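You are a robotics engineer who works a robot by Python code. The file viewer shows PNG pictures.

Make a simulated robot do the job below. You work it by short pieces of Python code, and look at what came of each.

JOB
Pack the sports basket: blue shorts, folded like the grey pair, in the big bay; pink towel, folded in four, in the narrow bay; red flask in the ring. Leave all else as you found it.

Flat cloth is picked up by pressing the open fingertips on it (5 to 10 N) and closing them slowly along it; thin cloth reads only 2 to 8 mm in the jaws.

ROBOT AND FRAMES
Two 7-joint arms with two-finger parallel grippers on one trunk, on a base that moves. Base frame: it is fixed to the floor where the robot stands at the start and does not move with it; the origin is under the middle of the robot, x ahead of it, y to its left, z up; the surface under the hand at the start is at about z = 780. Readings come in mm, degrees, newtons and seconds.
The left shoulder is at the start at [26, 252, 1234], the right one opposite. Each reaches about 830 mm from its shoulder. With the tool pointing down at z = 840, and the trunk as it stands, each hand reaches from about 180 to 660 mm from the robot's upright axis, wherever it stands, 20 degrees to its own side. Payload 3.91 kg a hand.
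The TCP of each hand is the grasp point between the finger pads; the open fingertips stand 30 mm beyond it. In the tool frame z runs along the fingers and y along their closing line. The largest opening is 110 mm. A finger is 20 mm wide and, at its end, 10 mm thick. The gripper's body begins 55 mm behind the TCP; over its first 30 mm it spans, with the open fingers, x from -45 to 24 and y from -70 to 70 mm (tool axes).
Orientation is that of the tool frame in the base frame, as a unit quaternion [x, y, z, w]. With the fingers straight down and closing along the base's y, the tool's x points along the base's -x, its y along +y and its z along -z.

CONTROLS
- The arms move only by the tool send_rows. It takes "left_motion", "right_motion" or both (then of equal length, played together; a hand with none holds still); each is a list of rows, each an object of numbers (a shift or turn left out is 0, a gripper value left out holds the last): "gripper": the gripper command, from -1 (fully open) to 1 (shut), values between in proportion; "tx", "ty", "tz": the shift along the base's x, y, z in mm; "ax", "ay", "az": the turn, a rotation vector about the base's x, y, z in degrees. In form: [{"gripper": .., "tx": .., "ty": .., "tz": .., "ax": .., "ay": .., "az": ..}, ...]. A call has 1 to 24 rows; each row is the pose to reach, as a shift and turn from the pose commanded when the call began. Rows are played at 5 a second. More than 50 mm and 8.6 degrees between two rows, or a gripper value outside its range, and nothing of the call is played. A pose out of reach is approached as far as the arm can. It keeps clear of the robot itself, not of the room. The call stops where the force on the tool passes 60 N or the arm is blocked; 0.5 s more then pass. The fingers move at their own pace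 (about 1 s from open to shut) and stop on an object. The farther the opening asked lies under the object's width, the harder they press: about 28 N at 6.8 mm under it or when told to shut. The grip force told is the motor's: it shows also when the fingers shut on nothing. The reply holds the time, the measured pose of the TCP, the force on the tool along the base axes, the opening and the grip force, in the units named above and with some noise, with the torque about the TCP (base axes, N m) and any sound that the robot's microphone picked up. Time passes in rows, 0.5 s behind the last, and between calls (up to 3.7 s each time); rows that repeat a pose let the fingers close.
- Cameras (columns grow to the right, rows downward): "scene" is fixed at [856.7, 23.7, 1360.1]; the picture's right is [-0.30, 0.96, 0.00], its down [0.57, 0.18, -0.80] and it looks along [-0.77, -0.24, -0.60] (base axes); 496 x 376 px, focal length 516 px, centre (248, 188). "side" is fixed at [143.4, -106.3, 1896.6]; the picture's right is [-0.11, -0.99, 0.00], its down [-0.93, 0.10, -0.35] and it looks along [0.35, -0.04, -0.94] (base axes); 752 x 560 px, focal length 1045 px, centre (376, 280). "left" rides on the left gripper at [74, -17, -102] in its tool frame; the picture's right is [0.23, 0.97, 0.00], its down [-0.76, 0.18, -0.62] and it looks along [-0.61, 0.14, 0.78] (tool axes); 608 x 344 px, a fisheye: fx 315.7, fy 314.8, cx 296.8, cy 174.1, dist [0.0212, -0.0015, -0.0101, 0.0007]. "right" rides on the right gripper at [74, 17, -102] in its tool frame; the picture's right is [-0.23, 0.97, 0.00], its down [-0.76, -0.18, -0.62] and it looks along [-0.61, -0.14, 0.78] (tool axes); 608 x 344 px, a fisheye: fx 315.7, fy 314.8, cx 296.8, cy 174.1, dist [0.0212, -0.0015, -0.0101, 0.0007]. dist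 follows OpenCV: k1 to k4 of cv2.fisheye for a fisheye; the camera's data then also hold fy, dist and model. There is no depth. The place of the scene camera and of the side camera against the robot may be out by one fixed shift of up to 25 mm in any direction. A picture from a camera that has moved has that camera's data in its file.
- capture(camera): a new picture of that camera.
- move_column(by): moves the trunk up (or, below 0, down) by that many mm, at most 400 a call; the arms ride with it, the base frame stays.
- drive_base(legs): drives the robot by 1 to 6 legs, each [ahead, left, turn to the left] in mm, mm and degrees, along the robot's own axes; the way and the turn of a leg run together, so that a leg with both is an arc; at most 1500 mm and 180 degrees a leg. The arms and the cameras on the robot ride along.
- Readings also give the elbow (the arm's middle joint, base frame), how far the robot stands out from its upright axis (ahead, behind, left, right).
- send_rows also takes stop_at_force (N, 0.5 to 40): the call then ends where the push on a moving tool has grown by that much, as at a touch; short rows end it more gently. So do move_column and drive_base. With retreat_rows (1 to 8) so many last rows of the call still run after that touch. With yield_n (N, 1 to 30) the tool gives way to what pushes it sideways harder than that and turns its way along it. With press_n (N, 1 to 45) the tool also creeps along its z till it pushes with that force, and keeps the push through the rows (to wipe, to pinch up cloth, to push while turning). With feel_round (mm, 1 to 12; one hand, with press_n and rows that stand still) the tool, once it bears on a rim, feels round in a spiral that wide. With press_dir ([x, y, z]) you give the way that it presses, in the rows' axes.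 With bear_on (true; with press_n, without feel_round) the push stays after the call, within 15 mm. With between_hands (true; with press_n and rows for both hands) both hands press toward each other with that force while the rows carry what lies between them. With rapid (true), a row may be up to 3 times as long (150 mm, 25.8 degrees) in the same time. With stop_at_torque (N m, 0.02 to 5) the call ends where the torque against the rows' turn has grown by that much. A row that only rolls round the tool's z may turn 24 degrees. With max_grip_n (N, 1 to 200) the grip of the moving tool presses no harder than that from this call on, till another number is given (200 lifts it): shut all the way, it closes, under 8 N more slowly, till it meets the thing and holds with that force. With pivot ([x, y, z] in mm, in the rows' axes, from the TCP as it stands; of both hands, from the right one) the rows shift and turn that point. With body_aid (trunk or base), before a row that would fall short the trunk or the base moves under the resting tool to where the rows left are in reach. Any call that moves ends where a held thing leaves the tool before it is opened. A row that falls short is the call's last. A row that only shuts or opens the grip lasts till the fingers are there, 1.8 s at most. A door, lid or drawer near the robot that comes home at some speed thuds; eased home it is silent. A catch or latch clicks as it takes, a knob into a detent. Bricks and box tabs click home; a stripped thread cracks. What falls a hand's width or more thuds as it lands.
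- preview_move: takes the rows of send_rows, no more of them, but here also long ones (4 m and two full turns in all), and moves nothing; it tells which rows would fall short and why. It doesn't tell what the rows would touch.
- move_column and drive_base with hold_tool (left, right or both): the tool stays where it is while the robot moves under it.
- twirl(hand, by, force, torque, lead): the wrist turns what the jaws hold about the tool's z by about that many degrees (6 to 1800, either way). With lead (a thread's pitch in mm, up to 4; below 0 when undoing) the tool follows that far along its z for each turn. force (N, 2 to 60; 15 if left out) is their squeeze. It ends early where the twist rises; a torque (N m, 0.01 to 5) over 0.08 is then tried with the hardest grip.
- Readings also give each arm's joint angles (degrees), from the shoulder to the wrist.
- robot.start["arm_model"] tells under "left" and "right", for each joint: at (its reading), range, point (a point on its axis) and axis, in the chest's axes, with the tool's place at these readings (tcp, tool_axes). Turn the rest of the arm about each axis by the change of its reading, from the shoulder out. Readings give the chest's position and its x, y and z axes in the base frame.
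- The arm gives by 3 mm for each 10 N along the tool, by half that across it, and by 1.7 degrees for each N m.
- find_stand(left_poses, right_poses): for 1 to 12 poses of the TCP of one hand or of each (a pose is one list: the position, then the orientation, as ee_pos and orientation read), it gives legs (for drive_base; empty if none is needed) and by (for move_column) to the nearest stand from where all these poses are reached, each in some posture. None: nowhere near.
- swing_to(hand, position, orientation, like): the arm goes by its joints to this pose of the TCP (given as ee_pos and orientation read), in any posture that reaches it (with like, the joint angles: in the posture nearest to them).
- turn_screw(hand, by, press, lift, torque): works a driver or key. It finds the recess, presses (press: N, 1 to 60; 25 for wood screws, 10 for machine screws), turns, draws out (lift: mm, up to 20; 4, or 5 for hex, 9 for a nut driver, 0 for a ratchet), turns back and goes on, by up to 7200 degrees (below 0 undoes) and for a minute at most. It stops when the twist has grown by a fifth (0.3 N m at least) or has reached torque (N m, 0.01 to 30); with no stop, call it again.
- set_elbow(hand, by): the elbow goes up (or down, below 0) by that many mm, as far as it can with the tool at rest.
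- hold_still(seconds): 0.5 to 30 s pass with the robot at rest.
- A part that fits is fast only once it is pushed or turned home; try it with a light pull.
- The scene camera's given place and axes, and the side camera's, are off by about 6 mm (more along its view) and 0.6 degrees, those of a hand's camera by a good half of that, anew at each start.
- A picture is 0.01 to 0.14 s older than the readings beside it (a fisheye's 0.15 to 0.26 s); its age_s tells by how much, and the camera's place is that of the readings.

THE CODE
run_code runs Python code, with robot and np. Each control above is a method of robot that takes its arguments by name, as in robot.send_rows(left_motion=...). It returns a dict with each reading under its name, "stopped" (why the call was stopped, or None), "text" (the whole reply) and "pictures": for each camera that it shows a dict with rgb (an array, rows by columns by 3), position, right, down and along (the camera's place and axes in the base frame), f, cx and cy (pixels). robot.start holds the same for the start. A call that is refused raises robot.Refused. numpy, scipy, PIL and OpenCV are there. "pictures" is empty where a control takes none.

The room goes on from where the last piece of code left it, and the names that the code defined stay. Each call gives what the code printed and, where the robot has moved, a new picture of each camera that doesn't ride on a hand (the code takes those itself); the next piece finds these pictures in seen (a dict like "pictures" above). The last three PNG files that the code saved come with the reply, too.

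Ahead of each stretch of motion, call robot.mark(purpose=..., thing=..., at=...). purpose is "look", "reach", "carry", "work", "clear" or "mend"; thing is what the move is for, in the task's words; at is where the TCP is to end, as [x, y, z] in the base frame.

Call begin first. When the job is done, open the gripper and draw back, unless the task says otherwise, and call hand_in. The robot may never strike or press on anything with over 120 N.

Request:
begin()

```text
The code runs in /workdir/runs/start0.
clock: 0.0
left_ee_pos: [499.8, 9.7, 1032.1]
left_orientation: [0.001, 1.0, 0.0, 0.004]
left_force: [0.0, 0.0, 0.0]
left_ft_torque: [0.0, 0.0, 0.0]
left_grip_width: 109.9
left_finger_force: 0.0
left_joint angles: [101.5, 10.7, -89.1, 79.3, -92.6, 89.9, -111.5]
left_elbow: [358.0, 284.8, 1222.9]
right_ee_pos: [569.2, -111.0, 1037.5]
right_orientation: [-0.001, 1.0, 0.004, 0.003]
right_force: [0.0, 0.0, 0.0]
right_ft_torque: [0.0, 0.0, 0.0]
right_grip_width: 109.9
right_finger_force: 0.1
right_joint angles: [85.5, 14.1, -58.3, 69.5, 63.0, -107.1, 46.1]
right_elbow: [342.9, -308.0, 1147.1]
trunk travel left (down, up): [-487.0, 27.0]
robot x, y, heading: [0.3, 0.6, -0.3]
stands out: [620.0, 280.0, 350.0, 390.0]
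chest position: [5.9, 0.1, 1239.1]
chest axes: [[0.9719, 0.0, -0.2355], [0.0, 1.0, 0.0], [0.2355, 0.0, 0.9719]]
at 0 s; pictures: scene, side
```

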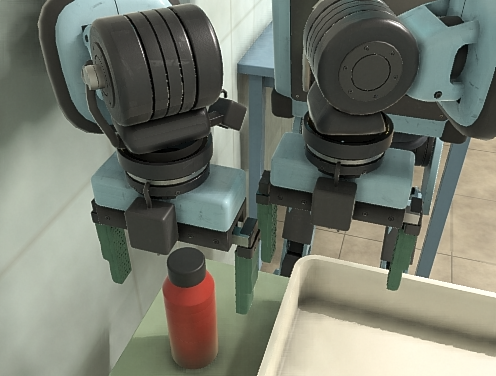

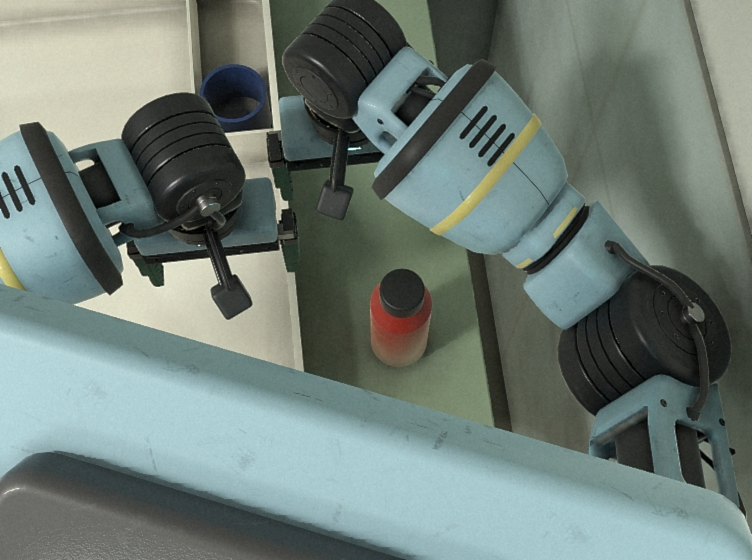

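```python
from PIL import Image
import cv2, json
print(robot.start.keys())
print({k:v for k,v in robot.start.items() if k not in ('pictures','text')})
def save(p,name,scale=1):
    im=Image.fromarray(np.asarray(p['rgb']).astype(np.uint8))
    if scale!=1: im=im.resize((int(im.width*scale),int(im.height*scale)),Image.LANCZOS)
    im.save(name)
L=robot.capture(camera='left'); R=robot.capture(camera='right')
print(L.keys())
pl=L['pictures']['left']; pr=R['pictures']['right']
print({k:v for k,v in pl.items() if k!='rgb'})
print({k:v for k,v in pr.items() if k!='rgb'})
save(pl,'l.png',2); save(pr,'r.png',2)
```

```text
dict_keys(['stopped', 'text', 'clock', 'left_ee_pos', 'left_orientation', 'left_force', 'left_ft_torque', 'left_grip_width', 'left_finger_force', 'left_joint angles', 'left_elbow', 'right_ee_pos', 'right_orientation', 'right_force', 'right_ft_torque', 'right_grip_width', 'right_finger_force', 'right_joint angles', 'right_elbow', 'trunk travel left (down, up)', 'robot x, y, heading', 'stands out', 'chest position', 'chest axes', 'pictures', 'arm_model'])
{'stopped': None, 'clock': 0.0, 'left_ee_pos': [499.8, 9.7, 1032.1], 'left_orientation': [0.001, 1.0, 0.0, 0.004], 'left_force': [0.0, 0.0, 0.0], 'left_ft_torque': [0.0, 0.0, 0.0], 'left_grip_width': 109.9, 'left_finger_force': 0.0, 'left_joint angles': [101.5, 10.7, -89.1, 79.3, -92.6, 89.9, -111.5], 'left_elbow': [358.0, 284.8, 1222.9], 'right_ee_pos': [569.2, -111.0, 1037.5], 'right_orientation': [-0.001, 1.0, 0.004, 0.003], 'right_force': [0.0, 0.0, 0.0], 'right_ft_torque': [0.0, 0.0, 0.0], 'right_grip_width': 109.9, 'right_finger_force': 0.1, 'right_joint angles': [85.5, 14.1, -58.3, 69.5, 63.0, -107.1, 46.1], 'right_elbow': [342.9, -308.0, 1147.1], 'trunk travel left (down, up)': [-487.0, 27.0], 'robot x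, y, heading': [0.3, 0.6, -0.3], 'stands out': [620.0, 280.0, 350.0, 390.0], 'chest position': [5.9, 0.1, 1239.1], 'chest axes': [[0.9719, 0.0, -0.2355], [0.0, 1.0, 0.0], [0.2355, 0.0, 0.9719]], 'arm_model': {'left': {'at': [101.51, 10.75, -89.12, 79.35, -92.57, 89.9, -111.5], 'range': [[-66.0, 170.0], [-23.0, 147.0], [-147.0, 147.0], [2.0, 144.0], [-164.0, 164.0], [-115.0, 115.0], [-172.0, 172.0]], 'point': [[20.0, 182.0, 0.0], [20.0, 252.0, 0.0], [116.1, 270.6, 19.6], [345.8, 284.6, 66.8], [408.0, 204.0, 80.9], [482.1, 9.6, 99.2], [495.5, 9.5, 45.9]], 'axis': [[0.0, -1.0, 0.0], [-0.1996, 0.0, 0.9799], [-0.9627, -0.1865, -0.1961], [0.2024, -0.0151, -0.9792], [-0.3545, 0.9309, -0.0876], [0.9029, 0.3652, 0.2268], [-0.2438, 0.0004, 0.9698]], 'slides': [False, False, False, False, False, False, False], 'tcp': [528.4, 9.5, -85.0], 'tool_axes': [[-0.9698, 0.0015, -0.2438], [0.0015, 1.0, 0.0], [0.2438, -0.0004, -0.9698]]}, 'right': {'at': [85.54, 14.09, -58.29, 69.55, 62.96, -107.07, 46.14], 'range': [[-66.0, 170.0], [-23.0, 147.0], [-147.0, 147.0], [2.0, 144.0], [-164.0, 164.0], [-115.0, 115.0], [-172.0, 172.0]], 'point': [[20.0, -182.0, 0.0], [20.0, -252.0, 0.0], [116.5, -276.3, -7.5], [349.2, -308.3, -9.8], [429.8, -256.1, 26.9], [548.8, -112.4, 120.8], [562.1, -112.0, 67.5]], 'axis': [[0.0, -1.0, 0.0], [-0.0777, 0.0, -0.997], [0.967, -0.2435, -0.0754], [-0.0615, -0.5098, 0.8581], [0.5697, 0.688, 0.4496], [0.702, -0.6918, 0.1691], [0.2413, 0.0077, -0.9704]], 'slides': [False, False, False, False, False, False, False], 'tcp': [594.7, -111.0, -63.6], 'tool_axes': [[-0.9704, -0.0015, -0.2414], [-0.0034, 1.0, 0.0071], [0.2413, 0.0077, -0.9704]]}}}
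dict_keys(['stopped', 'text', 'taken', 'pictures'])
{'position': array([ 425.5,   -6.9, 1132.3]), 'right': array([-0.2269,  0.9739, -0.003 ]), 'down': array([0.7567, 0.1783, 0.6289]), 'along': array([ 0.6131,  0.1405, -0.7774]), 'f': 315.7, 'cx': 296.8, 'cy': 174.1, 'fy': 314.8, 'dist': array([ 0.0212, -0.0015, -0.0101,  0.0007]), 'model': 'fisheye', 'age_s': 0.229}
{'position': array([ 494.5,  -94.6, 1139. ]), 'right': array([0.2245, 0.9745, 0.0077]), 'down': array([ 0.7588, -0.1798,  0.626 ]), 'along': array([ 0.6113, -0.1347, -0.7798]), 'f': 315.7, 'cx': 296.8, 'cy': 174.1, 'fy': 314.8, 'dist': array([ 0.0212, -0.0015, -0.0101,  0.0007]), 'model': 'fisheye', 'age_s': 0.183}
at 0 s; pictures: l.png, r.png
```

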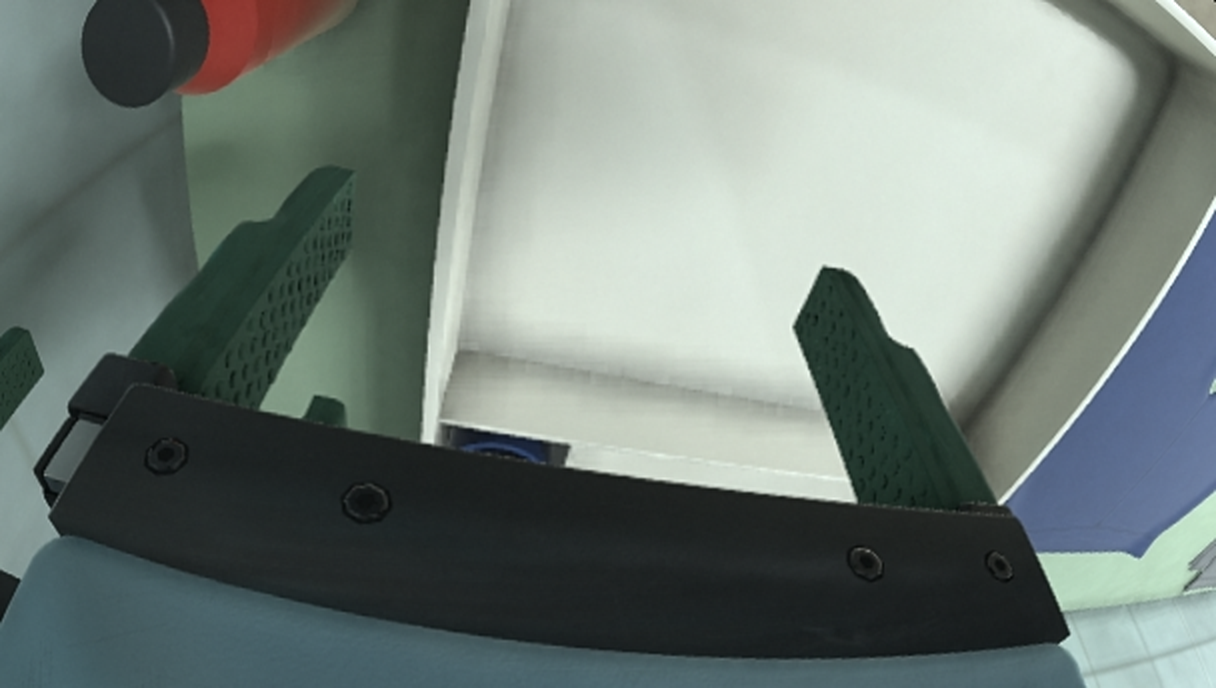

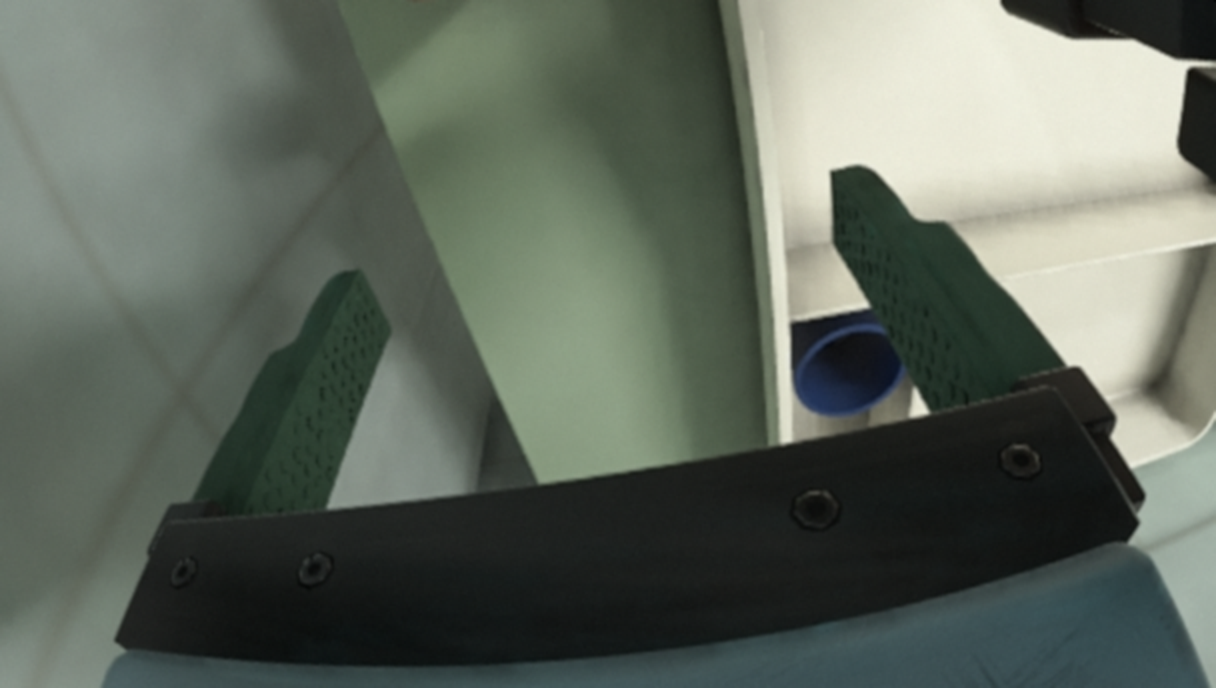

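```python
from scipy.spatial.transform import Rotation as Rot
def proj(p,P):
    P=np.asarray(P,float); d=P-np.asarray(p['position'])
    x=d@np.asarray(p['right']); y=d@np.asarray(p['down']); z=d@np.asarray(p['along'])
    if p.get('model')=='fisheye':
        r=np.hypot(x,y); th=np.arctan2(r,z); k=p['dist']
        td=th*(1+k[0]*th**2+k[1]*th**4+k[2]*th**6+k[3]*th**8)
        s=td/np.maximum(r,1e-9)
        u=p['cx']+p['f']*x*s; v=p['cy']+p['fy']*y*s
        bad=th>1.35
    else:
        u=p['cx']+p['f']*x/z; v=p['cy']+p['f']*y/z; bad=z<=0
    u=np.where(bad,-1e4,u); v=np.where(bad,-1e4,v)
    return np.stack([u,v],-1)
def ray(p,u,v):
    if p.get('model')=='fisheye':
        a=(u-p['cx'])/p['f']; b=(v-p['cy'])/p['fy']; td=np.hypot(a,b); th=td; k=p['dist']
        for i in range(20):
            th=td/(1+k[0]*th**2+k[1]*th**4+k[2]*th**6+k[3]*th**8)
        s=np.sin(th)/max(td,1e-9); c=np.array([a*s,b*s,np.cos(th)])
    else:
        c=np.array([(u-p['cx'])/p['f'],(v-p['cy'])/p['f'],1.]); c/=np.linalg.norm(c)
    return c[0]*np.asarray(p['right'])+c[1]*np.asarray(p['down'])+c[2]*np.asarray(p['along'])
def bp(p,u,v,z):
    d=ray(p,u,v); o=np.asarray(p['position'],float); return o+d*(z-o[2])/d[2]
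def tri(obs):
    A=np.zeros((3,3)); b=np.zeros(3)
    for p,u,v in obs:
        d=ray(p,u,v); M=np.eye(3)-np.outer(d,d); A+=M; b+=M@np.asarray(p['position'],float)
    X=np.linalg.solve(A,b)
    return X,[np.round(proj(p,X)-[u,v],1).tolist() for p,u,v in obs]
def top(p,z,xr,yr,s=1.0,name=None,grid=50):
    # image: up = +x, left = +y
    xs=np.arange(xr[1],xr[0],-1/s); ys=np.arange(yr[1],yr[0],-1/s)
    X,Y=np.meshgrid(xs,ys,indexing='ij')
    uv=proj(p,np.stack([X,Y,np.full_like(X,z)],-1)).astype(np.float32)
    im=cv2.remap(np.asarray(p['rgb']).astype(np.uint8),uv[...,0],uv[...,1],cv2.INTER_CUBIC,borderValue=(0,0,0))
    im=np.ascontiguousarray(im)
    if grid:
        ov=im.copy()
        for x in range(int(np.ceil(xr[0]/grid))*grid,int(xr[1])+1,grid):
            r=int(round((xr[1]-x)*s)); cv2.line(ov,(0,r),(im.shape[1],r),(255,255,0),1)
        for y in range(int(np.ceil(yr[0]/grid))*grid,int(yr[1])+1,grid):
            c=int(round((yr[1]-y)*s)); cv2.line(ov,(c,0),(c,im.shape[0]),(255,255,0),1)
        im=cv2.addWeighted(ov,0.3,im,0.7,0)
        st=grid if grid*s>=45 else grid*2
        for x in range(int(np.ceil(xr[0]/st))*st,int(xr[1])+1,st):
            r=int(round((xr[1]-x)*s)); cv2.putText(im,str(x),(2,r-2),cv2.FONT_HERSHEY_SIMPLEX,0.4,(255,0,0),1)
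        for y in range(int(np.ceil(yr[0]/st))*st,int(yr[1])+1,st):
            c=int(round((yr[1]-y)*s)); cv2.putText(im,str(y),(c+2,12),cv2.FONT_HERSHEY_SIMPLEX,0.4,(255,0,0),1)
    if name: Image.fromarray(im).save(name)
    return im
S0=robot.start['pictures']
print({k:{a:b for a,b in v.items() if a!='rgb'} for k,v in S0.items()})
pl0,pr0=pl,pr
top(pl,780,(200,1200),(-400,1000),0.8,'tl.png')
top(S0['side'],780,(200,1000),(-500,400),1.0,'ts.png')
save(S0['scene'],'sc.png',2)
```

```text
{'scene': {'position': array([ 856.7,   23.7, 1360.1]), 'right': array([-0.296 ,  0.9552,  0.    ]), 'down': array([ 0.5706,  0.1768, -0.802 ]), 'along': array([-0.766 , -0.2374, -0.5974]), 'f': 516.5, 'cx': 248.0, 'cy': 188.0, 'age_s': 0.023}, 'right': {'position': array([ 494.5,  -94.6, 1139. ]), 'right': array([0.2245, 0.9745, 0.0077]), 'down': array([ 0.7588, -0.1798,  0.626 ]), 'along': array([ 0.6113, -0.1347, -0.7798]), 'f': 315.7, 'cx': 296.8, 'cy': 174.1, 'fy': 314.8, 'dist': array([ 0.0212, -0.0015, -0.0101,  0.0007]), 'model': 'fisheye', 'age_s': 0.183}, 'left': {'position': array([ 425.5,   -6.9, 1132.3]), 'right': array([-0.2269,  0.9739, -0.003 ]), 'down': array([0.7567, 0.1783, 0.6289]), 'along': array([ 0.6131,  0.1405, -0.7774]), 'f': 315.7, 'cx': 296.8, 'cy': 174.1, 'fy': 314.8, 'dist': array([ 0.0212, -0.0015, -0.0101,  0.0007]), 'model': 'fisheye', 'age_s': 0.229}, 'side': {'position': array([ 143.4, -106.3, 1896.6]), 'right': array([-0.1114, -0.9938,  0.    ]), 'down': array([-0.9299,  0.1042, -0.3528]), 'along': array([ 0.3506, -0.0393, -0.9357]), 'f': 1045.0, 'cx': 376.0, 'cy': 280.0, 'age_s': 0.037}}
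at 0 s; pictures: tl.png, ts.png, sc.png
```

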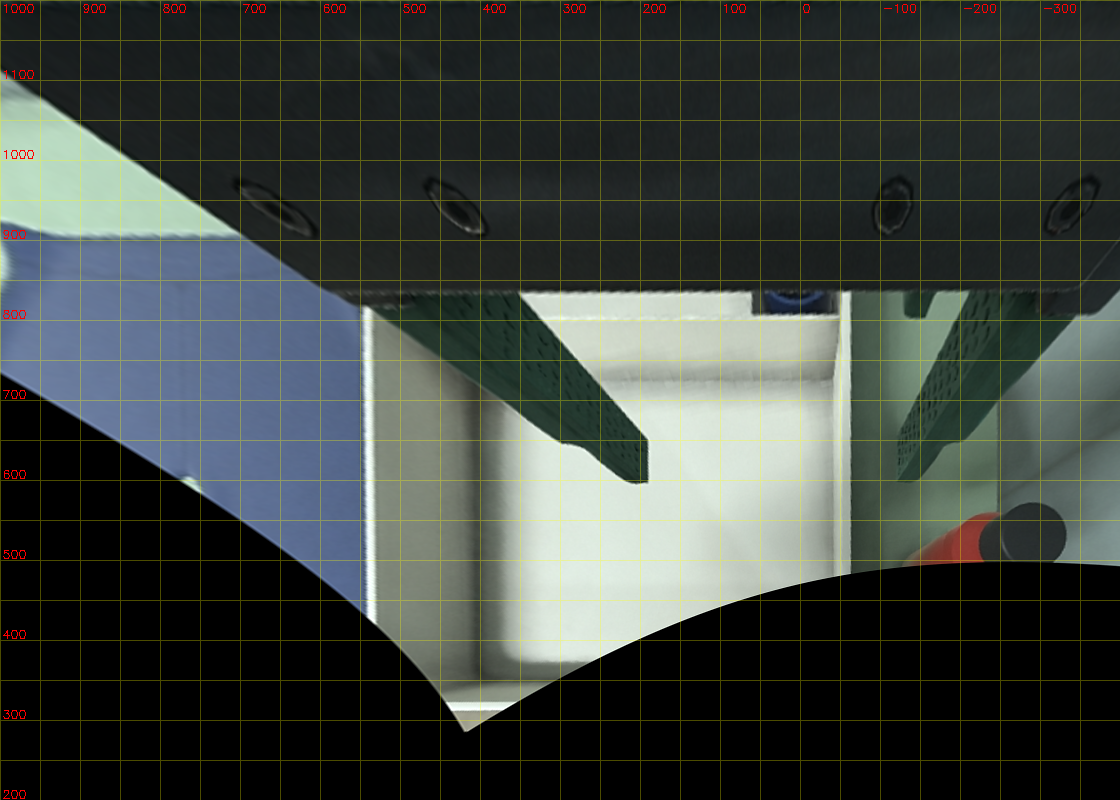

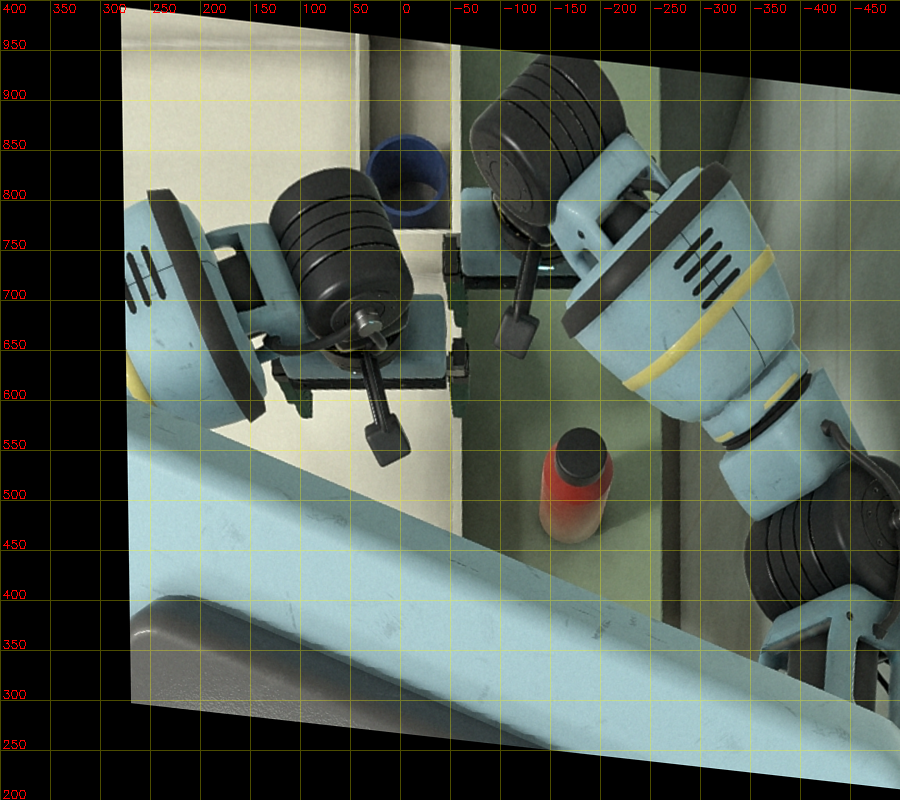

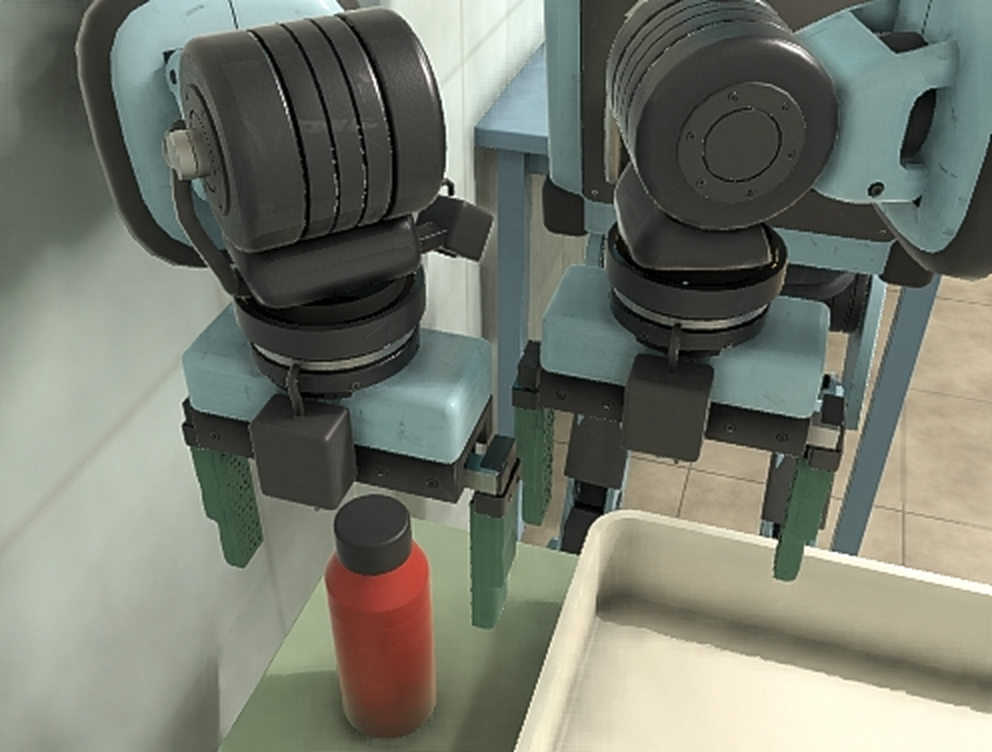

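```python
sc=S0['scene']; sd=S0['side']
print('blue table corner',bp(sc,238,65,780), bp(sc,238,65,720))
print('legs foot?',bp(sc,423,275,0))
print('flask top',tri([(sc,186,261),(sd,403,288),(pl0,65,20)]))
print('table near edge',bp(sc,207,260,780),bp(sc,287,276,780))
print('table right edge',bp(sc,110,375,780),bp(sc,162,293,780))
print('ring',tri([(sd,233,92),(pr0,425,185)]))
state={k:robot.start[k] for k in robot.start if k!='pictures'}
def upd(r):
    for k in r:
        if k not in('pictures',): state[k]=r[k]
    return r
def pose(h): return np.array(state[h+'_ee_pos'],float), Rot.from_quat(state[h+'_orientation'])
DOWN=Rot.from_quat([0,1,0,0])
def ori(yaw=0,pitch=0,roll=0):
    # pitch>0: fingers swing back toward -x (before yaw)
    return Rot.from_euler('z',yaw,degrees=True)*Rot.from_euler('y',pitch,degrees=True)*Rot.from_euler('x',roll,degrees=True)*DOWN
print(ori(0,20).apply([0,0,1]))
def row(p0,R0,p,R,g=None):
    d=np.asarray(p,float)-p0; a=(R*R0.inv()).as_rotvec(degrees=True)
    o=dict(tx=float(d[0]),ty=float(d[1]),tz=float(d[2]),ax=float(a[0]),ay=float(a[1]),az=float(a[2]))
    if g is not None: o['gripper']=float(g)
    return o
p0,R0=pose('left')
for P,R in [([450,450,1250],ori(10,10)),([400,500,1280],ori(20,10)),([450,550,1250],ori(30,10))]:
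    print(P,robot.preview_move(left_motion=[row(p0,R0,P,R)])['text'])
```

```text
blue table corner [-422.44488695 -401.65331171  780.        ] [-554.74740931 -445.64779318  720.        ]
legs foot? [-573.37917583  239.12852927    0.        ]
flask top (array([ 482.63012014, -165.73977106,  944.6368493 ]), [[-0.6, 3.9], [-5.0, 6.7], [-10.3, 5.1]])
table near edge [ 314.42009426 -212.34709642  780.        ] [310.51077775 -83.10787984 780.        ]
table right edge [ 542.83620127 -256.3650497   780.        ] [ 398.4446446  -251.30978068  780.        ]
ring (array([755.35133934,  -7.44363796, 881.53264972]), [[-6.9, 7.3], [-6.2, 7.2]])
[-0.34202014  0.         -0.93969262]
[450, 450, 1250] every row is in reach
[400, 500, 1280] every row is in reach
[450, 550, 1250] every row is in reach
at 0 s; pictures: scene, side
```

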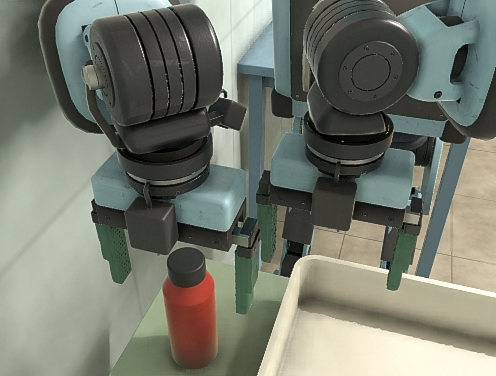

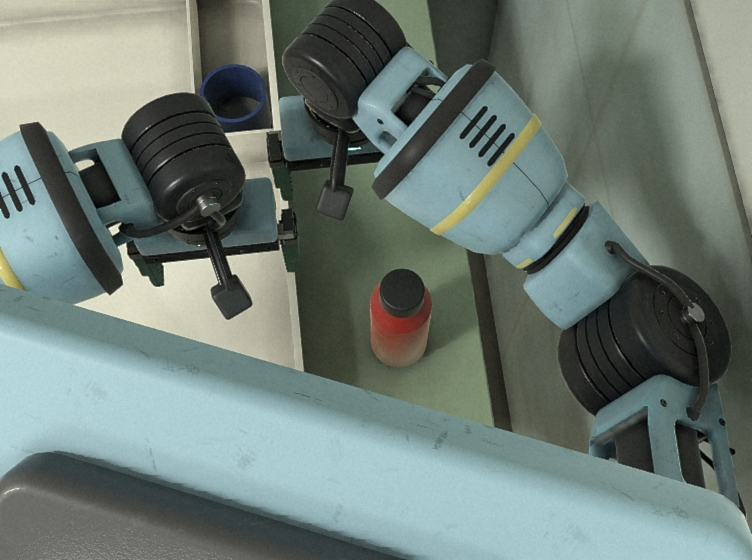

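```python
from scipy.spatial.transform import Slerp
from scipy.interpolate import PchipInterpolator
cmd={h:pose(h) for h in('left','right')}   # commanded pose book-keeping
def path(h,wps,n=None,step=42,astep=7.0,ease=True):
    """wps: list of (pos,Rot,grip or None); smooth path from commanded pose"""
    p0,R0=cmd[h]
    P=[p0]+[np.asarray(w[0],float) for w in wps]; Rs=[R0]+[w[1] for w in wps]
    seg=[max(np.linalg.norm(P[i+1]-P[i])/step,np.degrees((Rs[i+1]*Rs[i].inv()).magnitude())/astep,0.3) for i in range(len(wps))]
    T=np.concatenate([[0],np.cumsum(seg)])
    if n is None: n=int(np.ceil(T[-1]*(1.12 if ease else 1)))+(1 if ease else 0)
    u=np.arange(1,n+1)/n
    if ease:
        a=min(0.5,1.5/n); vv=1/(1-a)
        u=np.where(u<a,vv*u*u/(2*a),np.where(u>1-a,1-vv*(1-u)**2/(2*a),vv*(u-a/2)))
    t=np.clip(u*T[-1],0,T[-1])
    Pi=PchipInterpolator(T,np.array(P))(t); Ri=Slerp(T,Rot.concatenate(Rs))(t)
    rows=[]
    for i in range(n):
        k=min(np.searchsorted(T,t[i],side='left')-1,len(wps)-1); k=max(k,0)
        g=wps[k][2] if len(wps[k])>2 else None
        rows.append(row(p0,R0,Pi[i],Ri[i],g))
    return rows
def brief(r,hs=('left','right')):
    print('t',r.get('clock'),'stopped:',r.get('stopped'))
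    for h in hs:
        print(' ',h,r[h+'_ee_pos'],r[h+'_orientation'],'F',r[h+'_force'],'w',r[h+'_grip_width'],'gf',r[h+'_finger_force'],'J',r[h+'_joint angles'],'elb',r[h+'_elbow'])
    extra=[l for l in r['text'].split('\n') if not any(l.startswith(s) for s in('clock','left_','right_','chest','stands','trunk travel','robot x'))]
    print('  ',extra, r.get('robot x, y, heading'), r.get('chest position'))
def send(left=None,right=None,quiet=False,**kw):
    a={}
    if left is not None: a['left_motion']=left
    if right is not None: a['right_motion']=right
    r=upd(robot.send_rows(**a,**kw))
    for h,rows in(('left',left),('right',right)):
        if rows is None: continue
        p0,R0=cmd[h]; l=rows[-1]
        tp=p0+np.array([l.get('tx',0),l.get('ty',0),l.get('tz',0)]); tR=Rot.from_rotvec([l.get('ax',0),l.get('ay',0),l.get('az',0)],degrees=True)*R0
        mp,mR=pose(h)
        if r['stopped'] or 'press_n' in kw or 'yield_n' in kw or 'pivot' in kw or np.linalg.norm(mp-tp)>4: cmd[h]=(mp,mR)
        else: cmd[h]=(tp,tR)
    if not quiet: brief(r,[h for h,x in(('left',left),('right',right)) if x is not None])
    return r
def sync():
    for h in('left','right'): cmd[h]=pose(h)
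def cap(h,name=None,scale=2):
    p=robot.capture(camera=h)['pictures'][h]
    if name: save(p,name,scale)
    return p
robot.mark(purpose='look',thing='blue shorts, grey pair and pink towel on the table',at=[450,560,1260])
rows=path('left',[([470,200,1150],ori(5,4)),([450,560,1260],ori(15,12))])
print(len(rows))
r=send(left=rows)
pl1=cap('left','l.png')
top(pl1,780,(100,1200),(-200,1800),0.7,'tl.png',grid=100)
```

```text
18
t 4.2 stopped: None
  left [449.6, 560.0, 1260.5] [-0.127, 0.987, -0.013, -0.102] F [0.0, 0.2, 0.3] w 109.9 gf 0.2 J [146.5, 54.0, -127.4, 53.1, -68.6, 115.0, -171.4] elb [195.9, 507.2, 1366.1]
   ["left joints allow a turn about the tool's z of: [0.0, -340.0]"] [0.3, 0.6, -0.3] [6.3, -0.0, 1238.5]
at 4 s; pictures: scene, side, l.png, tl.png
```

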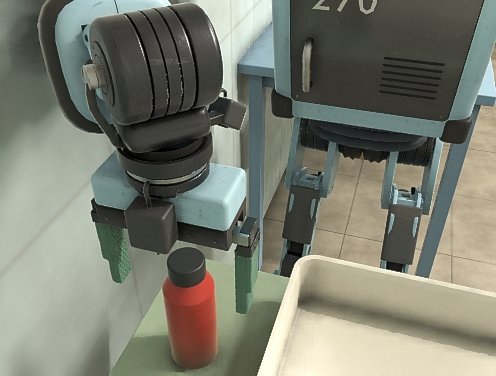

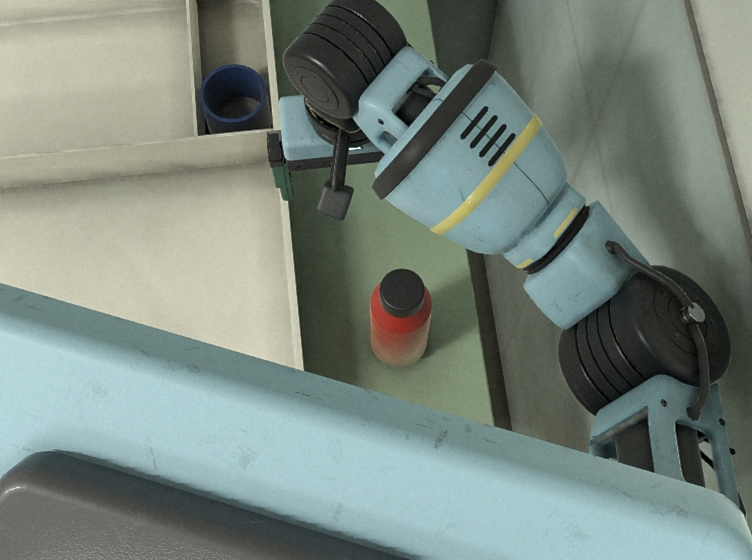

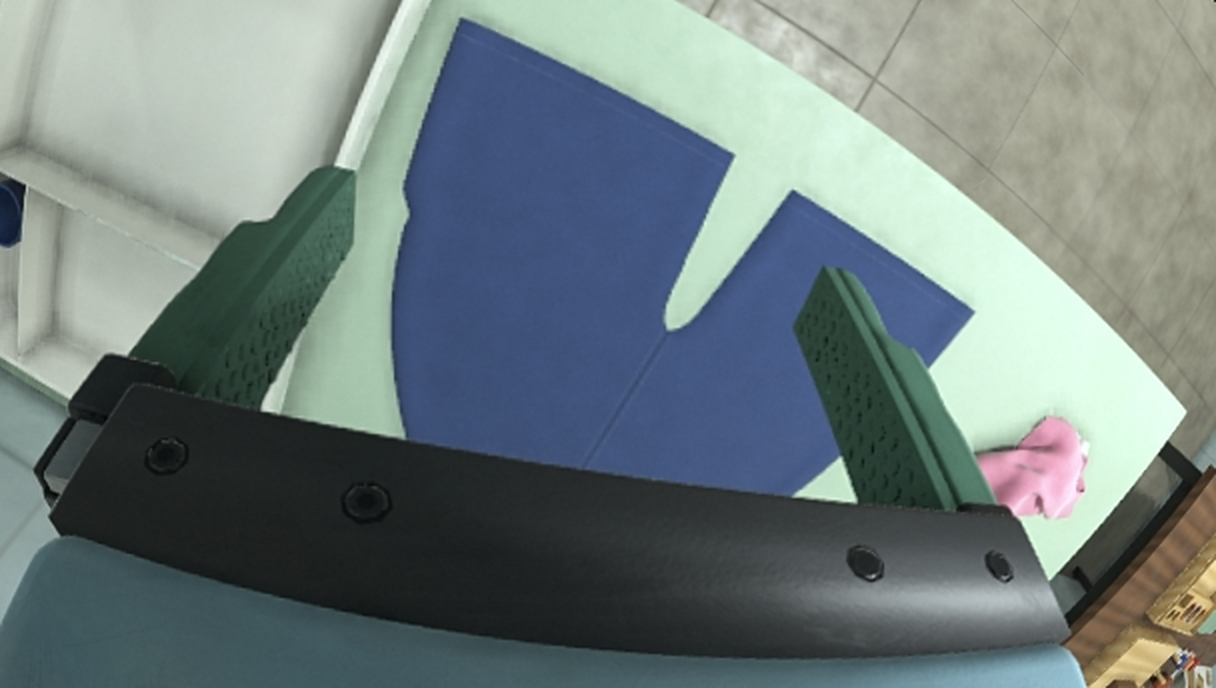

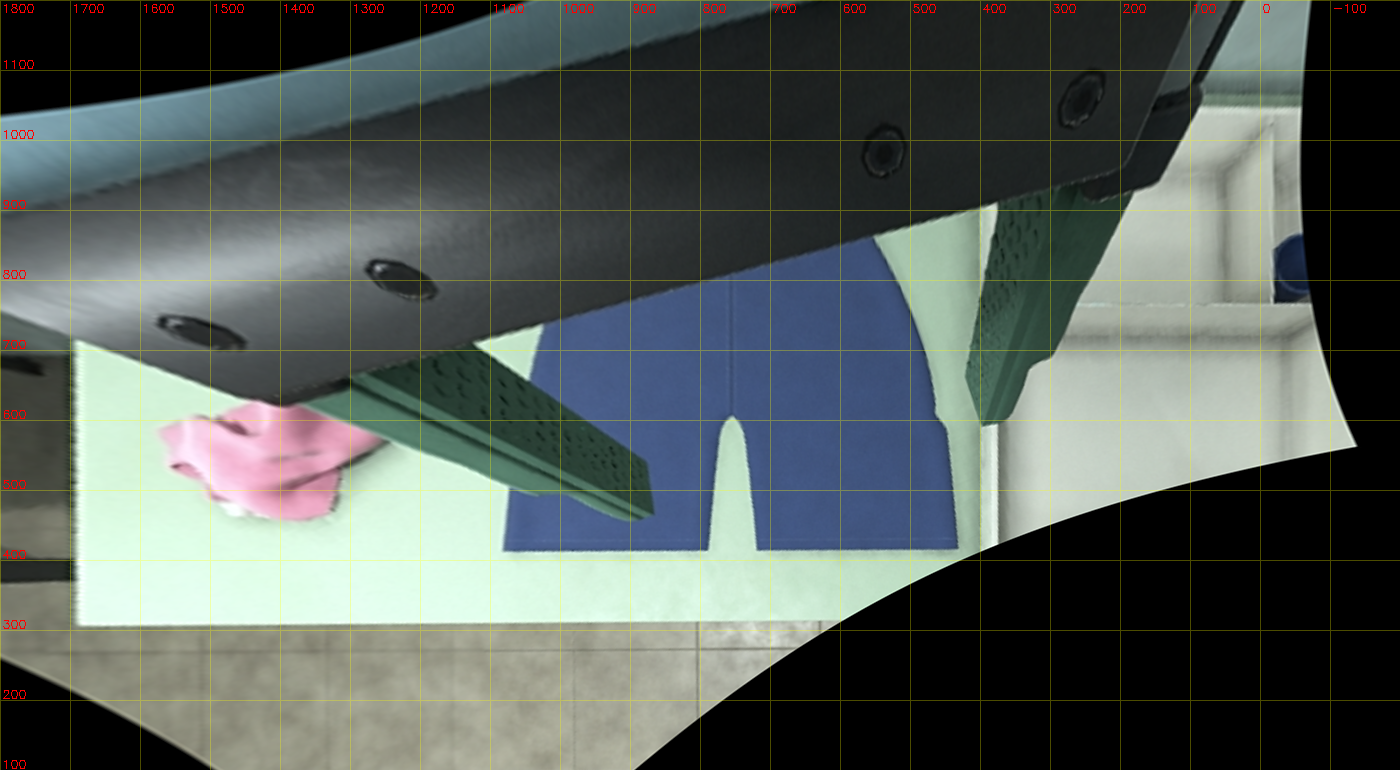

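```python
robot.mark(purpose='reach',thing='blue shorts',at=[450,1315,1260])
r=upd(robot.drive_base(legs=[[-4,755,0.3]])); sync(); brief(r); print(r['stands out'])
pl2=cap('left','l.png'); pr2=cap('right','r.png')
top(pl2,780,(200,1200),(400,1900),0.9,'tl.png',grid=100)
```

```text
t 11.4 stopped: None
  left [440.9, 1335.4, 1260.5] [-0.13, 0.986, -0.013, -0.102] F [0.0, -0.2, 0.2] w 109.9 gf 0.0 J [146.4, 54.0, -127.4, 53.2, -68.7, 115.0, -171.3] elb [188.0, 1281.9, 1366.1]
  right [563.1, 665.3, 1037.4] [-0.004, 1.0, 0.004, 0.003] F [-0.2, 0.1, -0.1] w 109.9 gf 0.0 J [85.6, 14.1, -58.1, 69.7, 62.9, -107.2, 46.2] elb [339.1, 467.0, 1147.0]
   [] [-4.9, 772.2, 0.3] [0.2, 773.7, 1238.4]
[620.0, 280.0, 630.0, 390.0]
at 11 s; pictures: scene, side, l.png, r.png, tl.png
```

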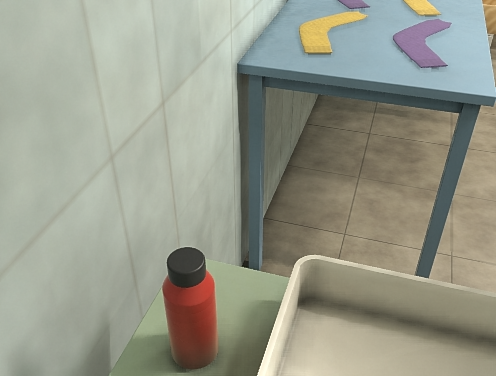

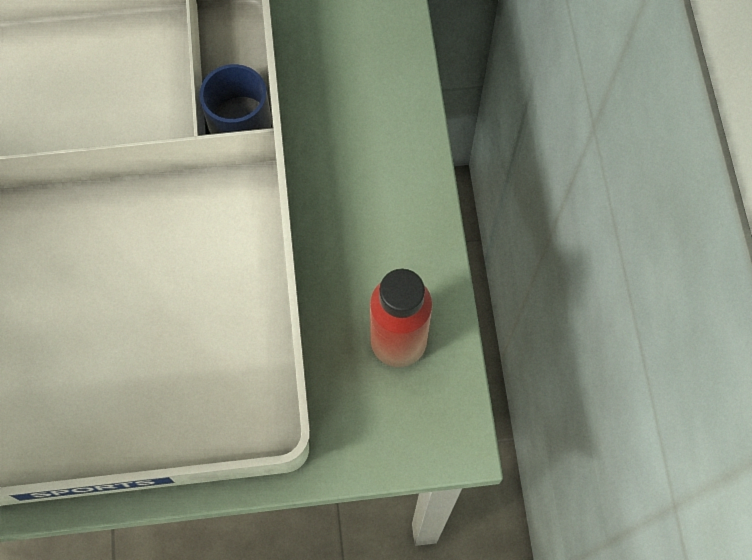

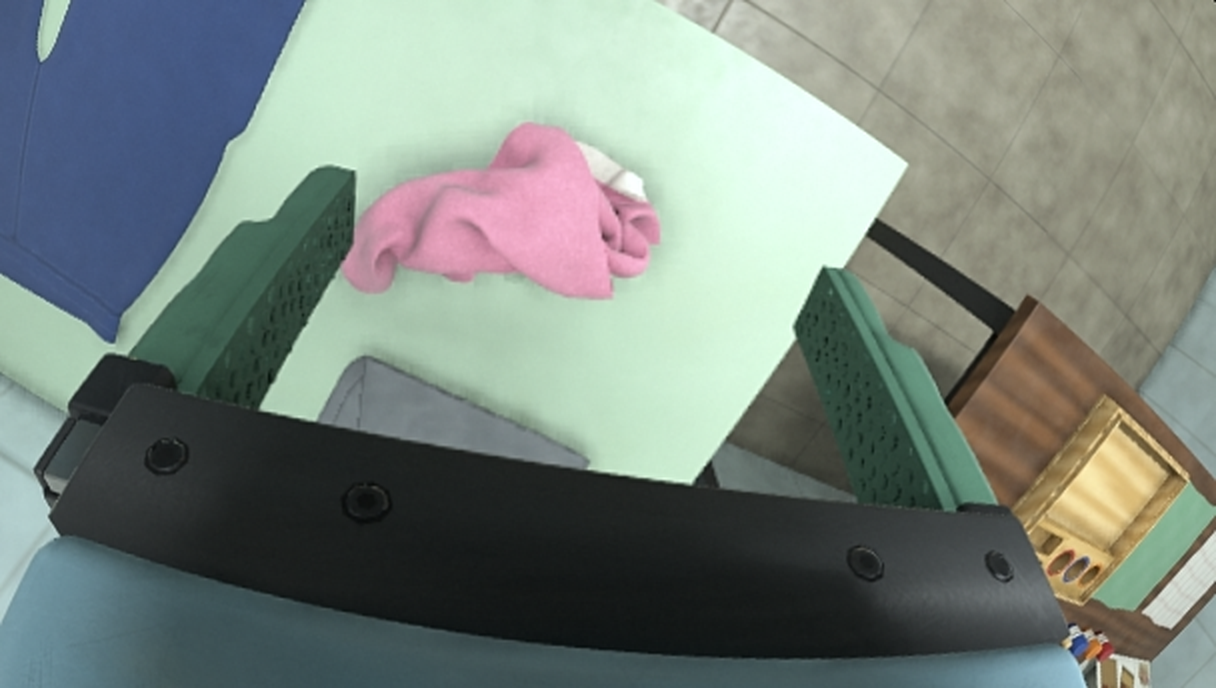

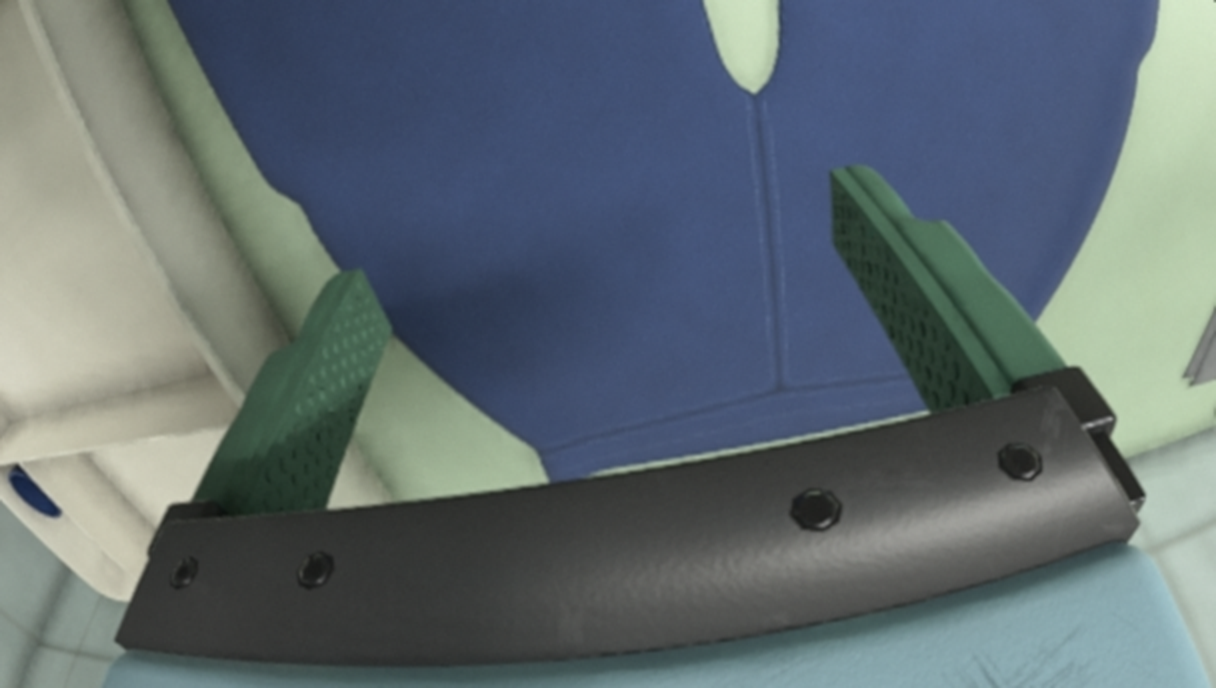

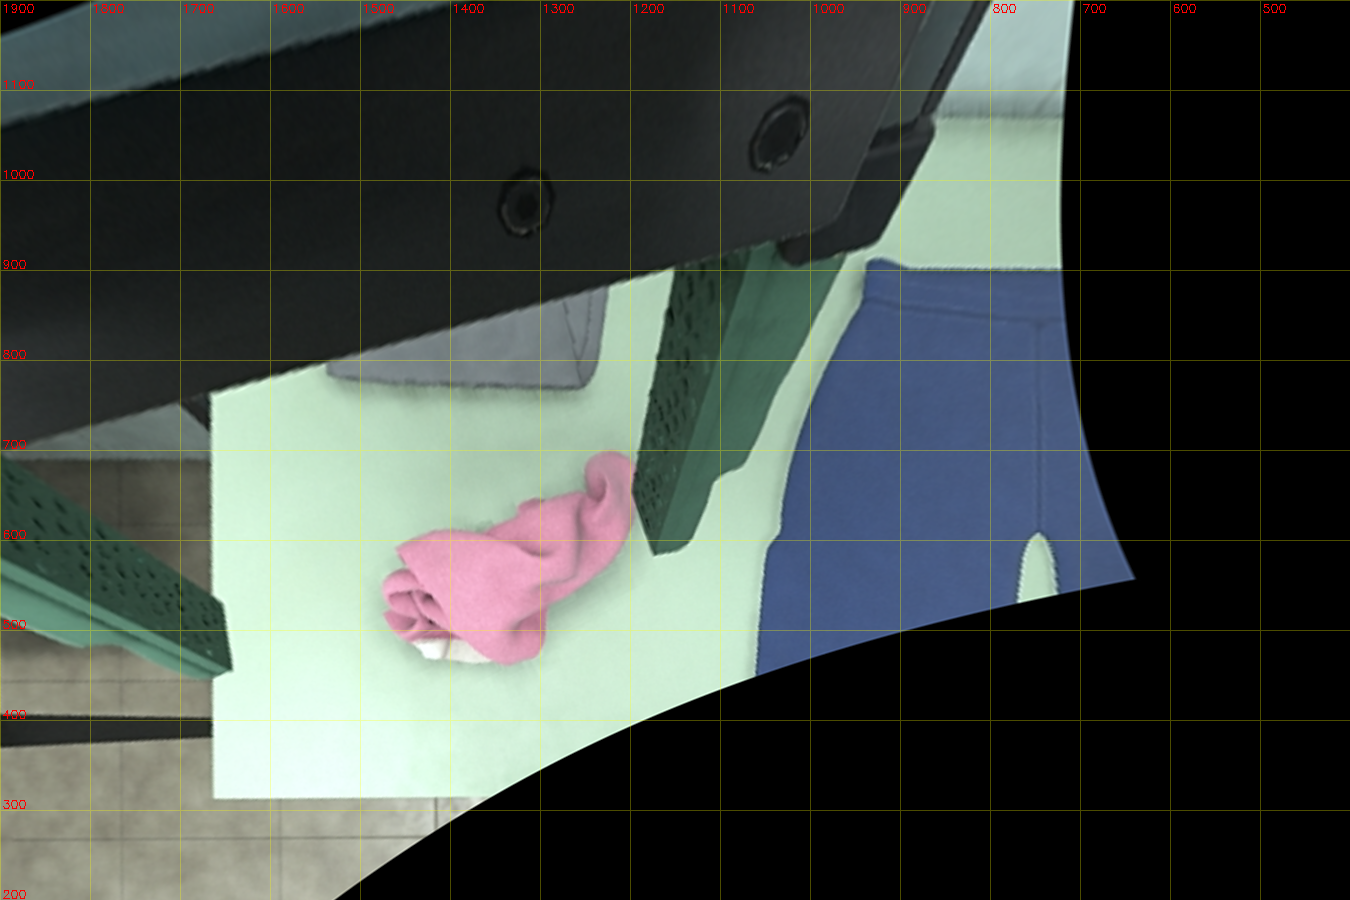

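```python
def campose(h,P,R):
    o=np.array([74,-17 if h=='left' else 17,-102.]); s=1 if h=='left' else -1
    ref=pl0 if h=='left' else pr0
    p0=np.array(robot.start[h+'_ee_pos']); R0=Rot.from_quat(robot.start[h+'_orientation'])
    D=R*R0.inv()
    q=dict(ref); q['position']=np.asarray(P)+D.apply(ref['position']-p0)
    for k in('right','down','along'): q[k]=D.apply(ref[k])
    return q
p0,R0=cmd['left']
for P,R in [([640,1330,1040],ori(0,-12)),([660,1320,1020],ori(0,-15)),([680,1320,1000],ori(0,-15)),([700,1320,1000],ori(0,-22))]:
    q=campose('left',P,R)
    print(P,robot.preview_move(left_motion=[row(p0,R0,P,R)])['text'])
    print(np.round(proj(q,[[770,1240,790],[780,1540,790],[1030,1210,790],[1030,1540,790]])).tolist())
```

```text
[640, 1330, 1040] left hand would fall short: row 1 (row 1: joint 6, 7 at its end (1 is at the shoulder); short by 223.0 mm and 21.0 degrees; the last pose is in reach with the trunk moved by -50.0 mm; with body_aid the robot looks for a place from which the rows are in reach)
[[213.0, 69.0], [427.0, 124.0], [193.0, 186.0], [362.0, 216.0]]
[660, 1320, 1020] left hand would fall short: row 1 (row 1: joint 7 at its end (1 is at the shoulder); short by 247.0 mm and 23.0 degrees; the last pose is in reach with the trunk moved by -50.0 mm; with body_aid the robot looks for a place from which the rows are in reach)
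[[220.0, 54.0], [447.0, 115.0], [197.0, 177.0], [374.0, 208.0]]
[680, 1320, 1000] left hand would fall short: row 1 (row 1: joint 7 at its end (1 is at the shoulder); short by 277.0 mm and 24.0 degrees; no clear posture reaches the last pose from here; it does with the base 100.0 mm ahead and 0.0 to the left; with body_aid the robot looks for a place from which the rows are in reach)
[[216.0, 48.0], [458.0, 115.0], [194.0, 180.0], [379.0, 212.0]]
[700, 1320, 1000] left hand would fall short: row 1 (row 1: joint 7 at its end (1 is at the shoulder); short by 285.0 mm and 29.0 degrees; the last pose is in reach with the trunk moved by -100.0 mm; with body_aid the robot looks for a place from which the rows are in reach)
[[221.0, 7.0], [476.0, 85.0], [199.0, 144.0], [388.0, 180.0]]
at 11 s; pictures: scene, side
```

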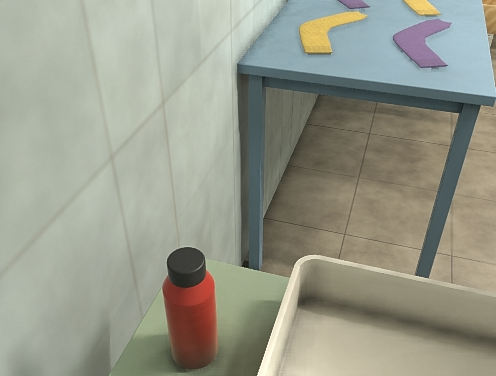

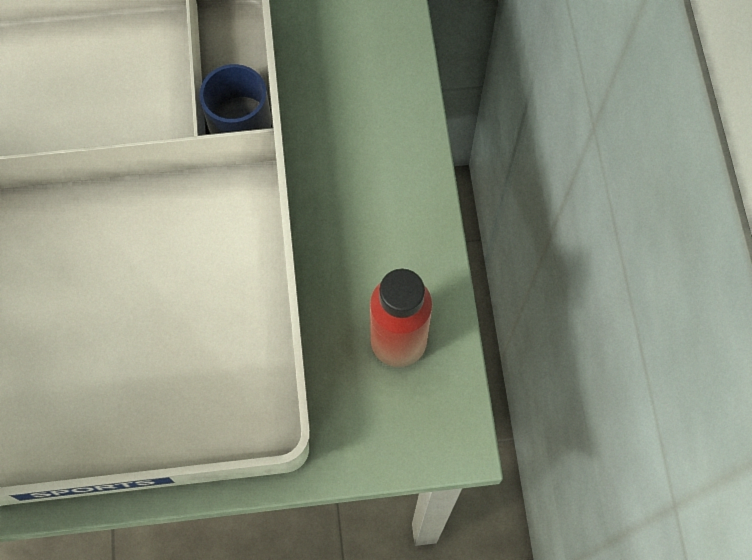

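```python
from scipy.optimize import least_squares
AM=robot.start['arm_model']
def chest(st=None):
    st=st or state
    return np.array(st['chest position'],float), np.array(st['chest axes'],float).T
def fk(h,q,ch=None,allpts=False):
    m=AM[h]; R=np.eye(3); t=np.zeros(3); pts=[]
    for i in range(7):
        a=np.array(m['axis'][i]); c=np.array(m['point'][i])
        pts.append(R@c+t)
        Ri=Rot.from_rotvec(a/np.linalg.norm(a)*np.radians(q[i]-m['at'][i])).as_matrix()
        t=t+R@(c-Ri@c); R=R@Ri
    p=R@np.array(m['tcp'])+t; T=R@np.array(m['tool_axes']).T
    cp,cR=ch or chest()
    if allpts: return cp+cR@p,Rot.from_matrix(cR@T),[cp+cR@x for x in pts]
    return cp+cR@p,Rot.from_matrix(cR@T)
for h in('left','right'):
    p,R,pts=fk(h,state[h+'_joint angles'],allpts=True); print(p,R.as_quat(),state[h+'_ee_pos'],np.round(pts).tolist())
def ik(h,P,R,q0,ch=None,w=0.02):
    rg=np.array(AM[h]['range']); q0=np.clip(np.array(q0,float),rg[:,0]+1,rg[:,1]-1)
    def f(q):
        p,Rr=fk(h,q,ch)
        return np.concatenate([p-P,(Rr*R.inv()).as_rotvec(degrees=True)*4,w*(q-q0)])
    s=least_squares(f,q0,bounds=(rg[:,0],rg[:,1]))
    return np.round(s.x,1),round(float(np.linalg.norm(s.fun[:3])),1),round(float(np.linalg.norm(s.fun[3:6])/4),1)
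for P,R in [([640,1330,1040],ori(0,-12)),([620,1300,1040],ori(0,-20)),([600,1300,1060],ori(0,-22))]:
    print(P,ik('left',np.array(P),R,[90,30,-60,60,60,-90,0]),ik('left',np.array(P),R,[90,30,0,40,0,-90,0]))
def PQ(P,R): return [float(x) for x in P]+[float(x) for x in R.as_quat()]
print(robot.find_stand(left_poses=[PQ([880,920,810],ori(0,0)),PQ([880,600,850],ori(0,0))],right_poses=[PQ([440,1050,810],ori(0,0))])['text'])
print(robot.find_stand(left_poses=[PQ([880,920,810],ori(0,0))])['text'])
print(robot.find_stand(left_poses=[PQ([880,920,810],ori(0,-30))],right_poses=[PQ([880,580,810],ori(0,-30))])['text'])
print(robot.find_stand(left_poses=[PQ([880,920,810],ori(0,0))],right_poses=[PQ([880,580,810],ori(0,0))])['text'])
```

```text
[ 441.24903474 1335.24103248 1260.41128439] [-0.12911191  0.98625746 -0.01253559 -0.10231909] [440.9, 1335.4, 1260.5] [[19.0, 956.0, 1234.0], [18.0, 1026.0, 1234.0], [61.0, 1107.0, 1274.0], [188.0, 1282.0, 1366.0], [277.0, 1321.0, 1398.0], [479.0, 1345.0, 1446.0], [468.0, 1342.0, 1393.0]]
[ 563.3042871   665.38789703 1037.02309173] [-0.00291068  0.99998066  0.00458028  0.00303878] [563.1, 665.3, 1037.4] [[20.0, 592.0, 1234.0], [21.0, 522.0, 1234.0], [113.0, 498.0, 1203.0], [339.0, 467.0, 1146.0], [425.0, 519.0, 1163.0], [562.0, 664.0, 1227.0], [562.0, 664.0, 1172.0]]
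[640, 1330, 1040] (array([ 99.6,  31.6, -55.7,  10.8,  62.3, -79.4, -23.1]), 8.5, 1.7) (array([ 97. ,  27.2,   2.8,  10.8,   5.9, -82.4, -27.6]), 8.5, 1.7)
[620, 1300, 1040] (array([ 85.3,  47.6, -51.7,  51.4,  65.8, -80.6,  -3. ]), 0.0, 0.0) (array([ 74.4,  27.1,   5.7,  51.4,  16.4, -96.5, -21. ]), 0.0, 0.0)
[600, 1300, 1060] (array([ 83. ,  53.4, -50.3,  62.1,  67.4, -81.6,   1.5]), 0.0, 0.0) (array([  70.2,   28.3,    7.6,   62.1,   18.7, -101.6,  -19.6]), 0.0, 0.0)
legs: None
by: None
legs: [[225.0, -75.0, 0.0], [0.0, 0.0, -15.0]]
by: -200.0
legs: [[225.0, 0.0, 0.0]]
by: -200.0
legs: [[300.0, 0.0, 0.0]]
by: -100.0
at 11 s; pictures: scene, side
```

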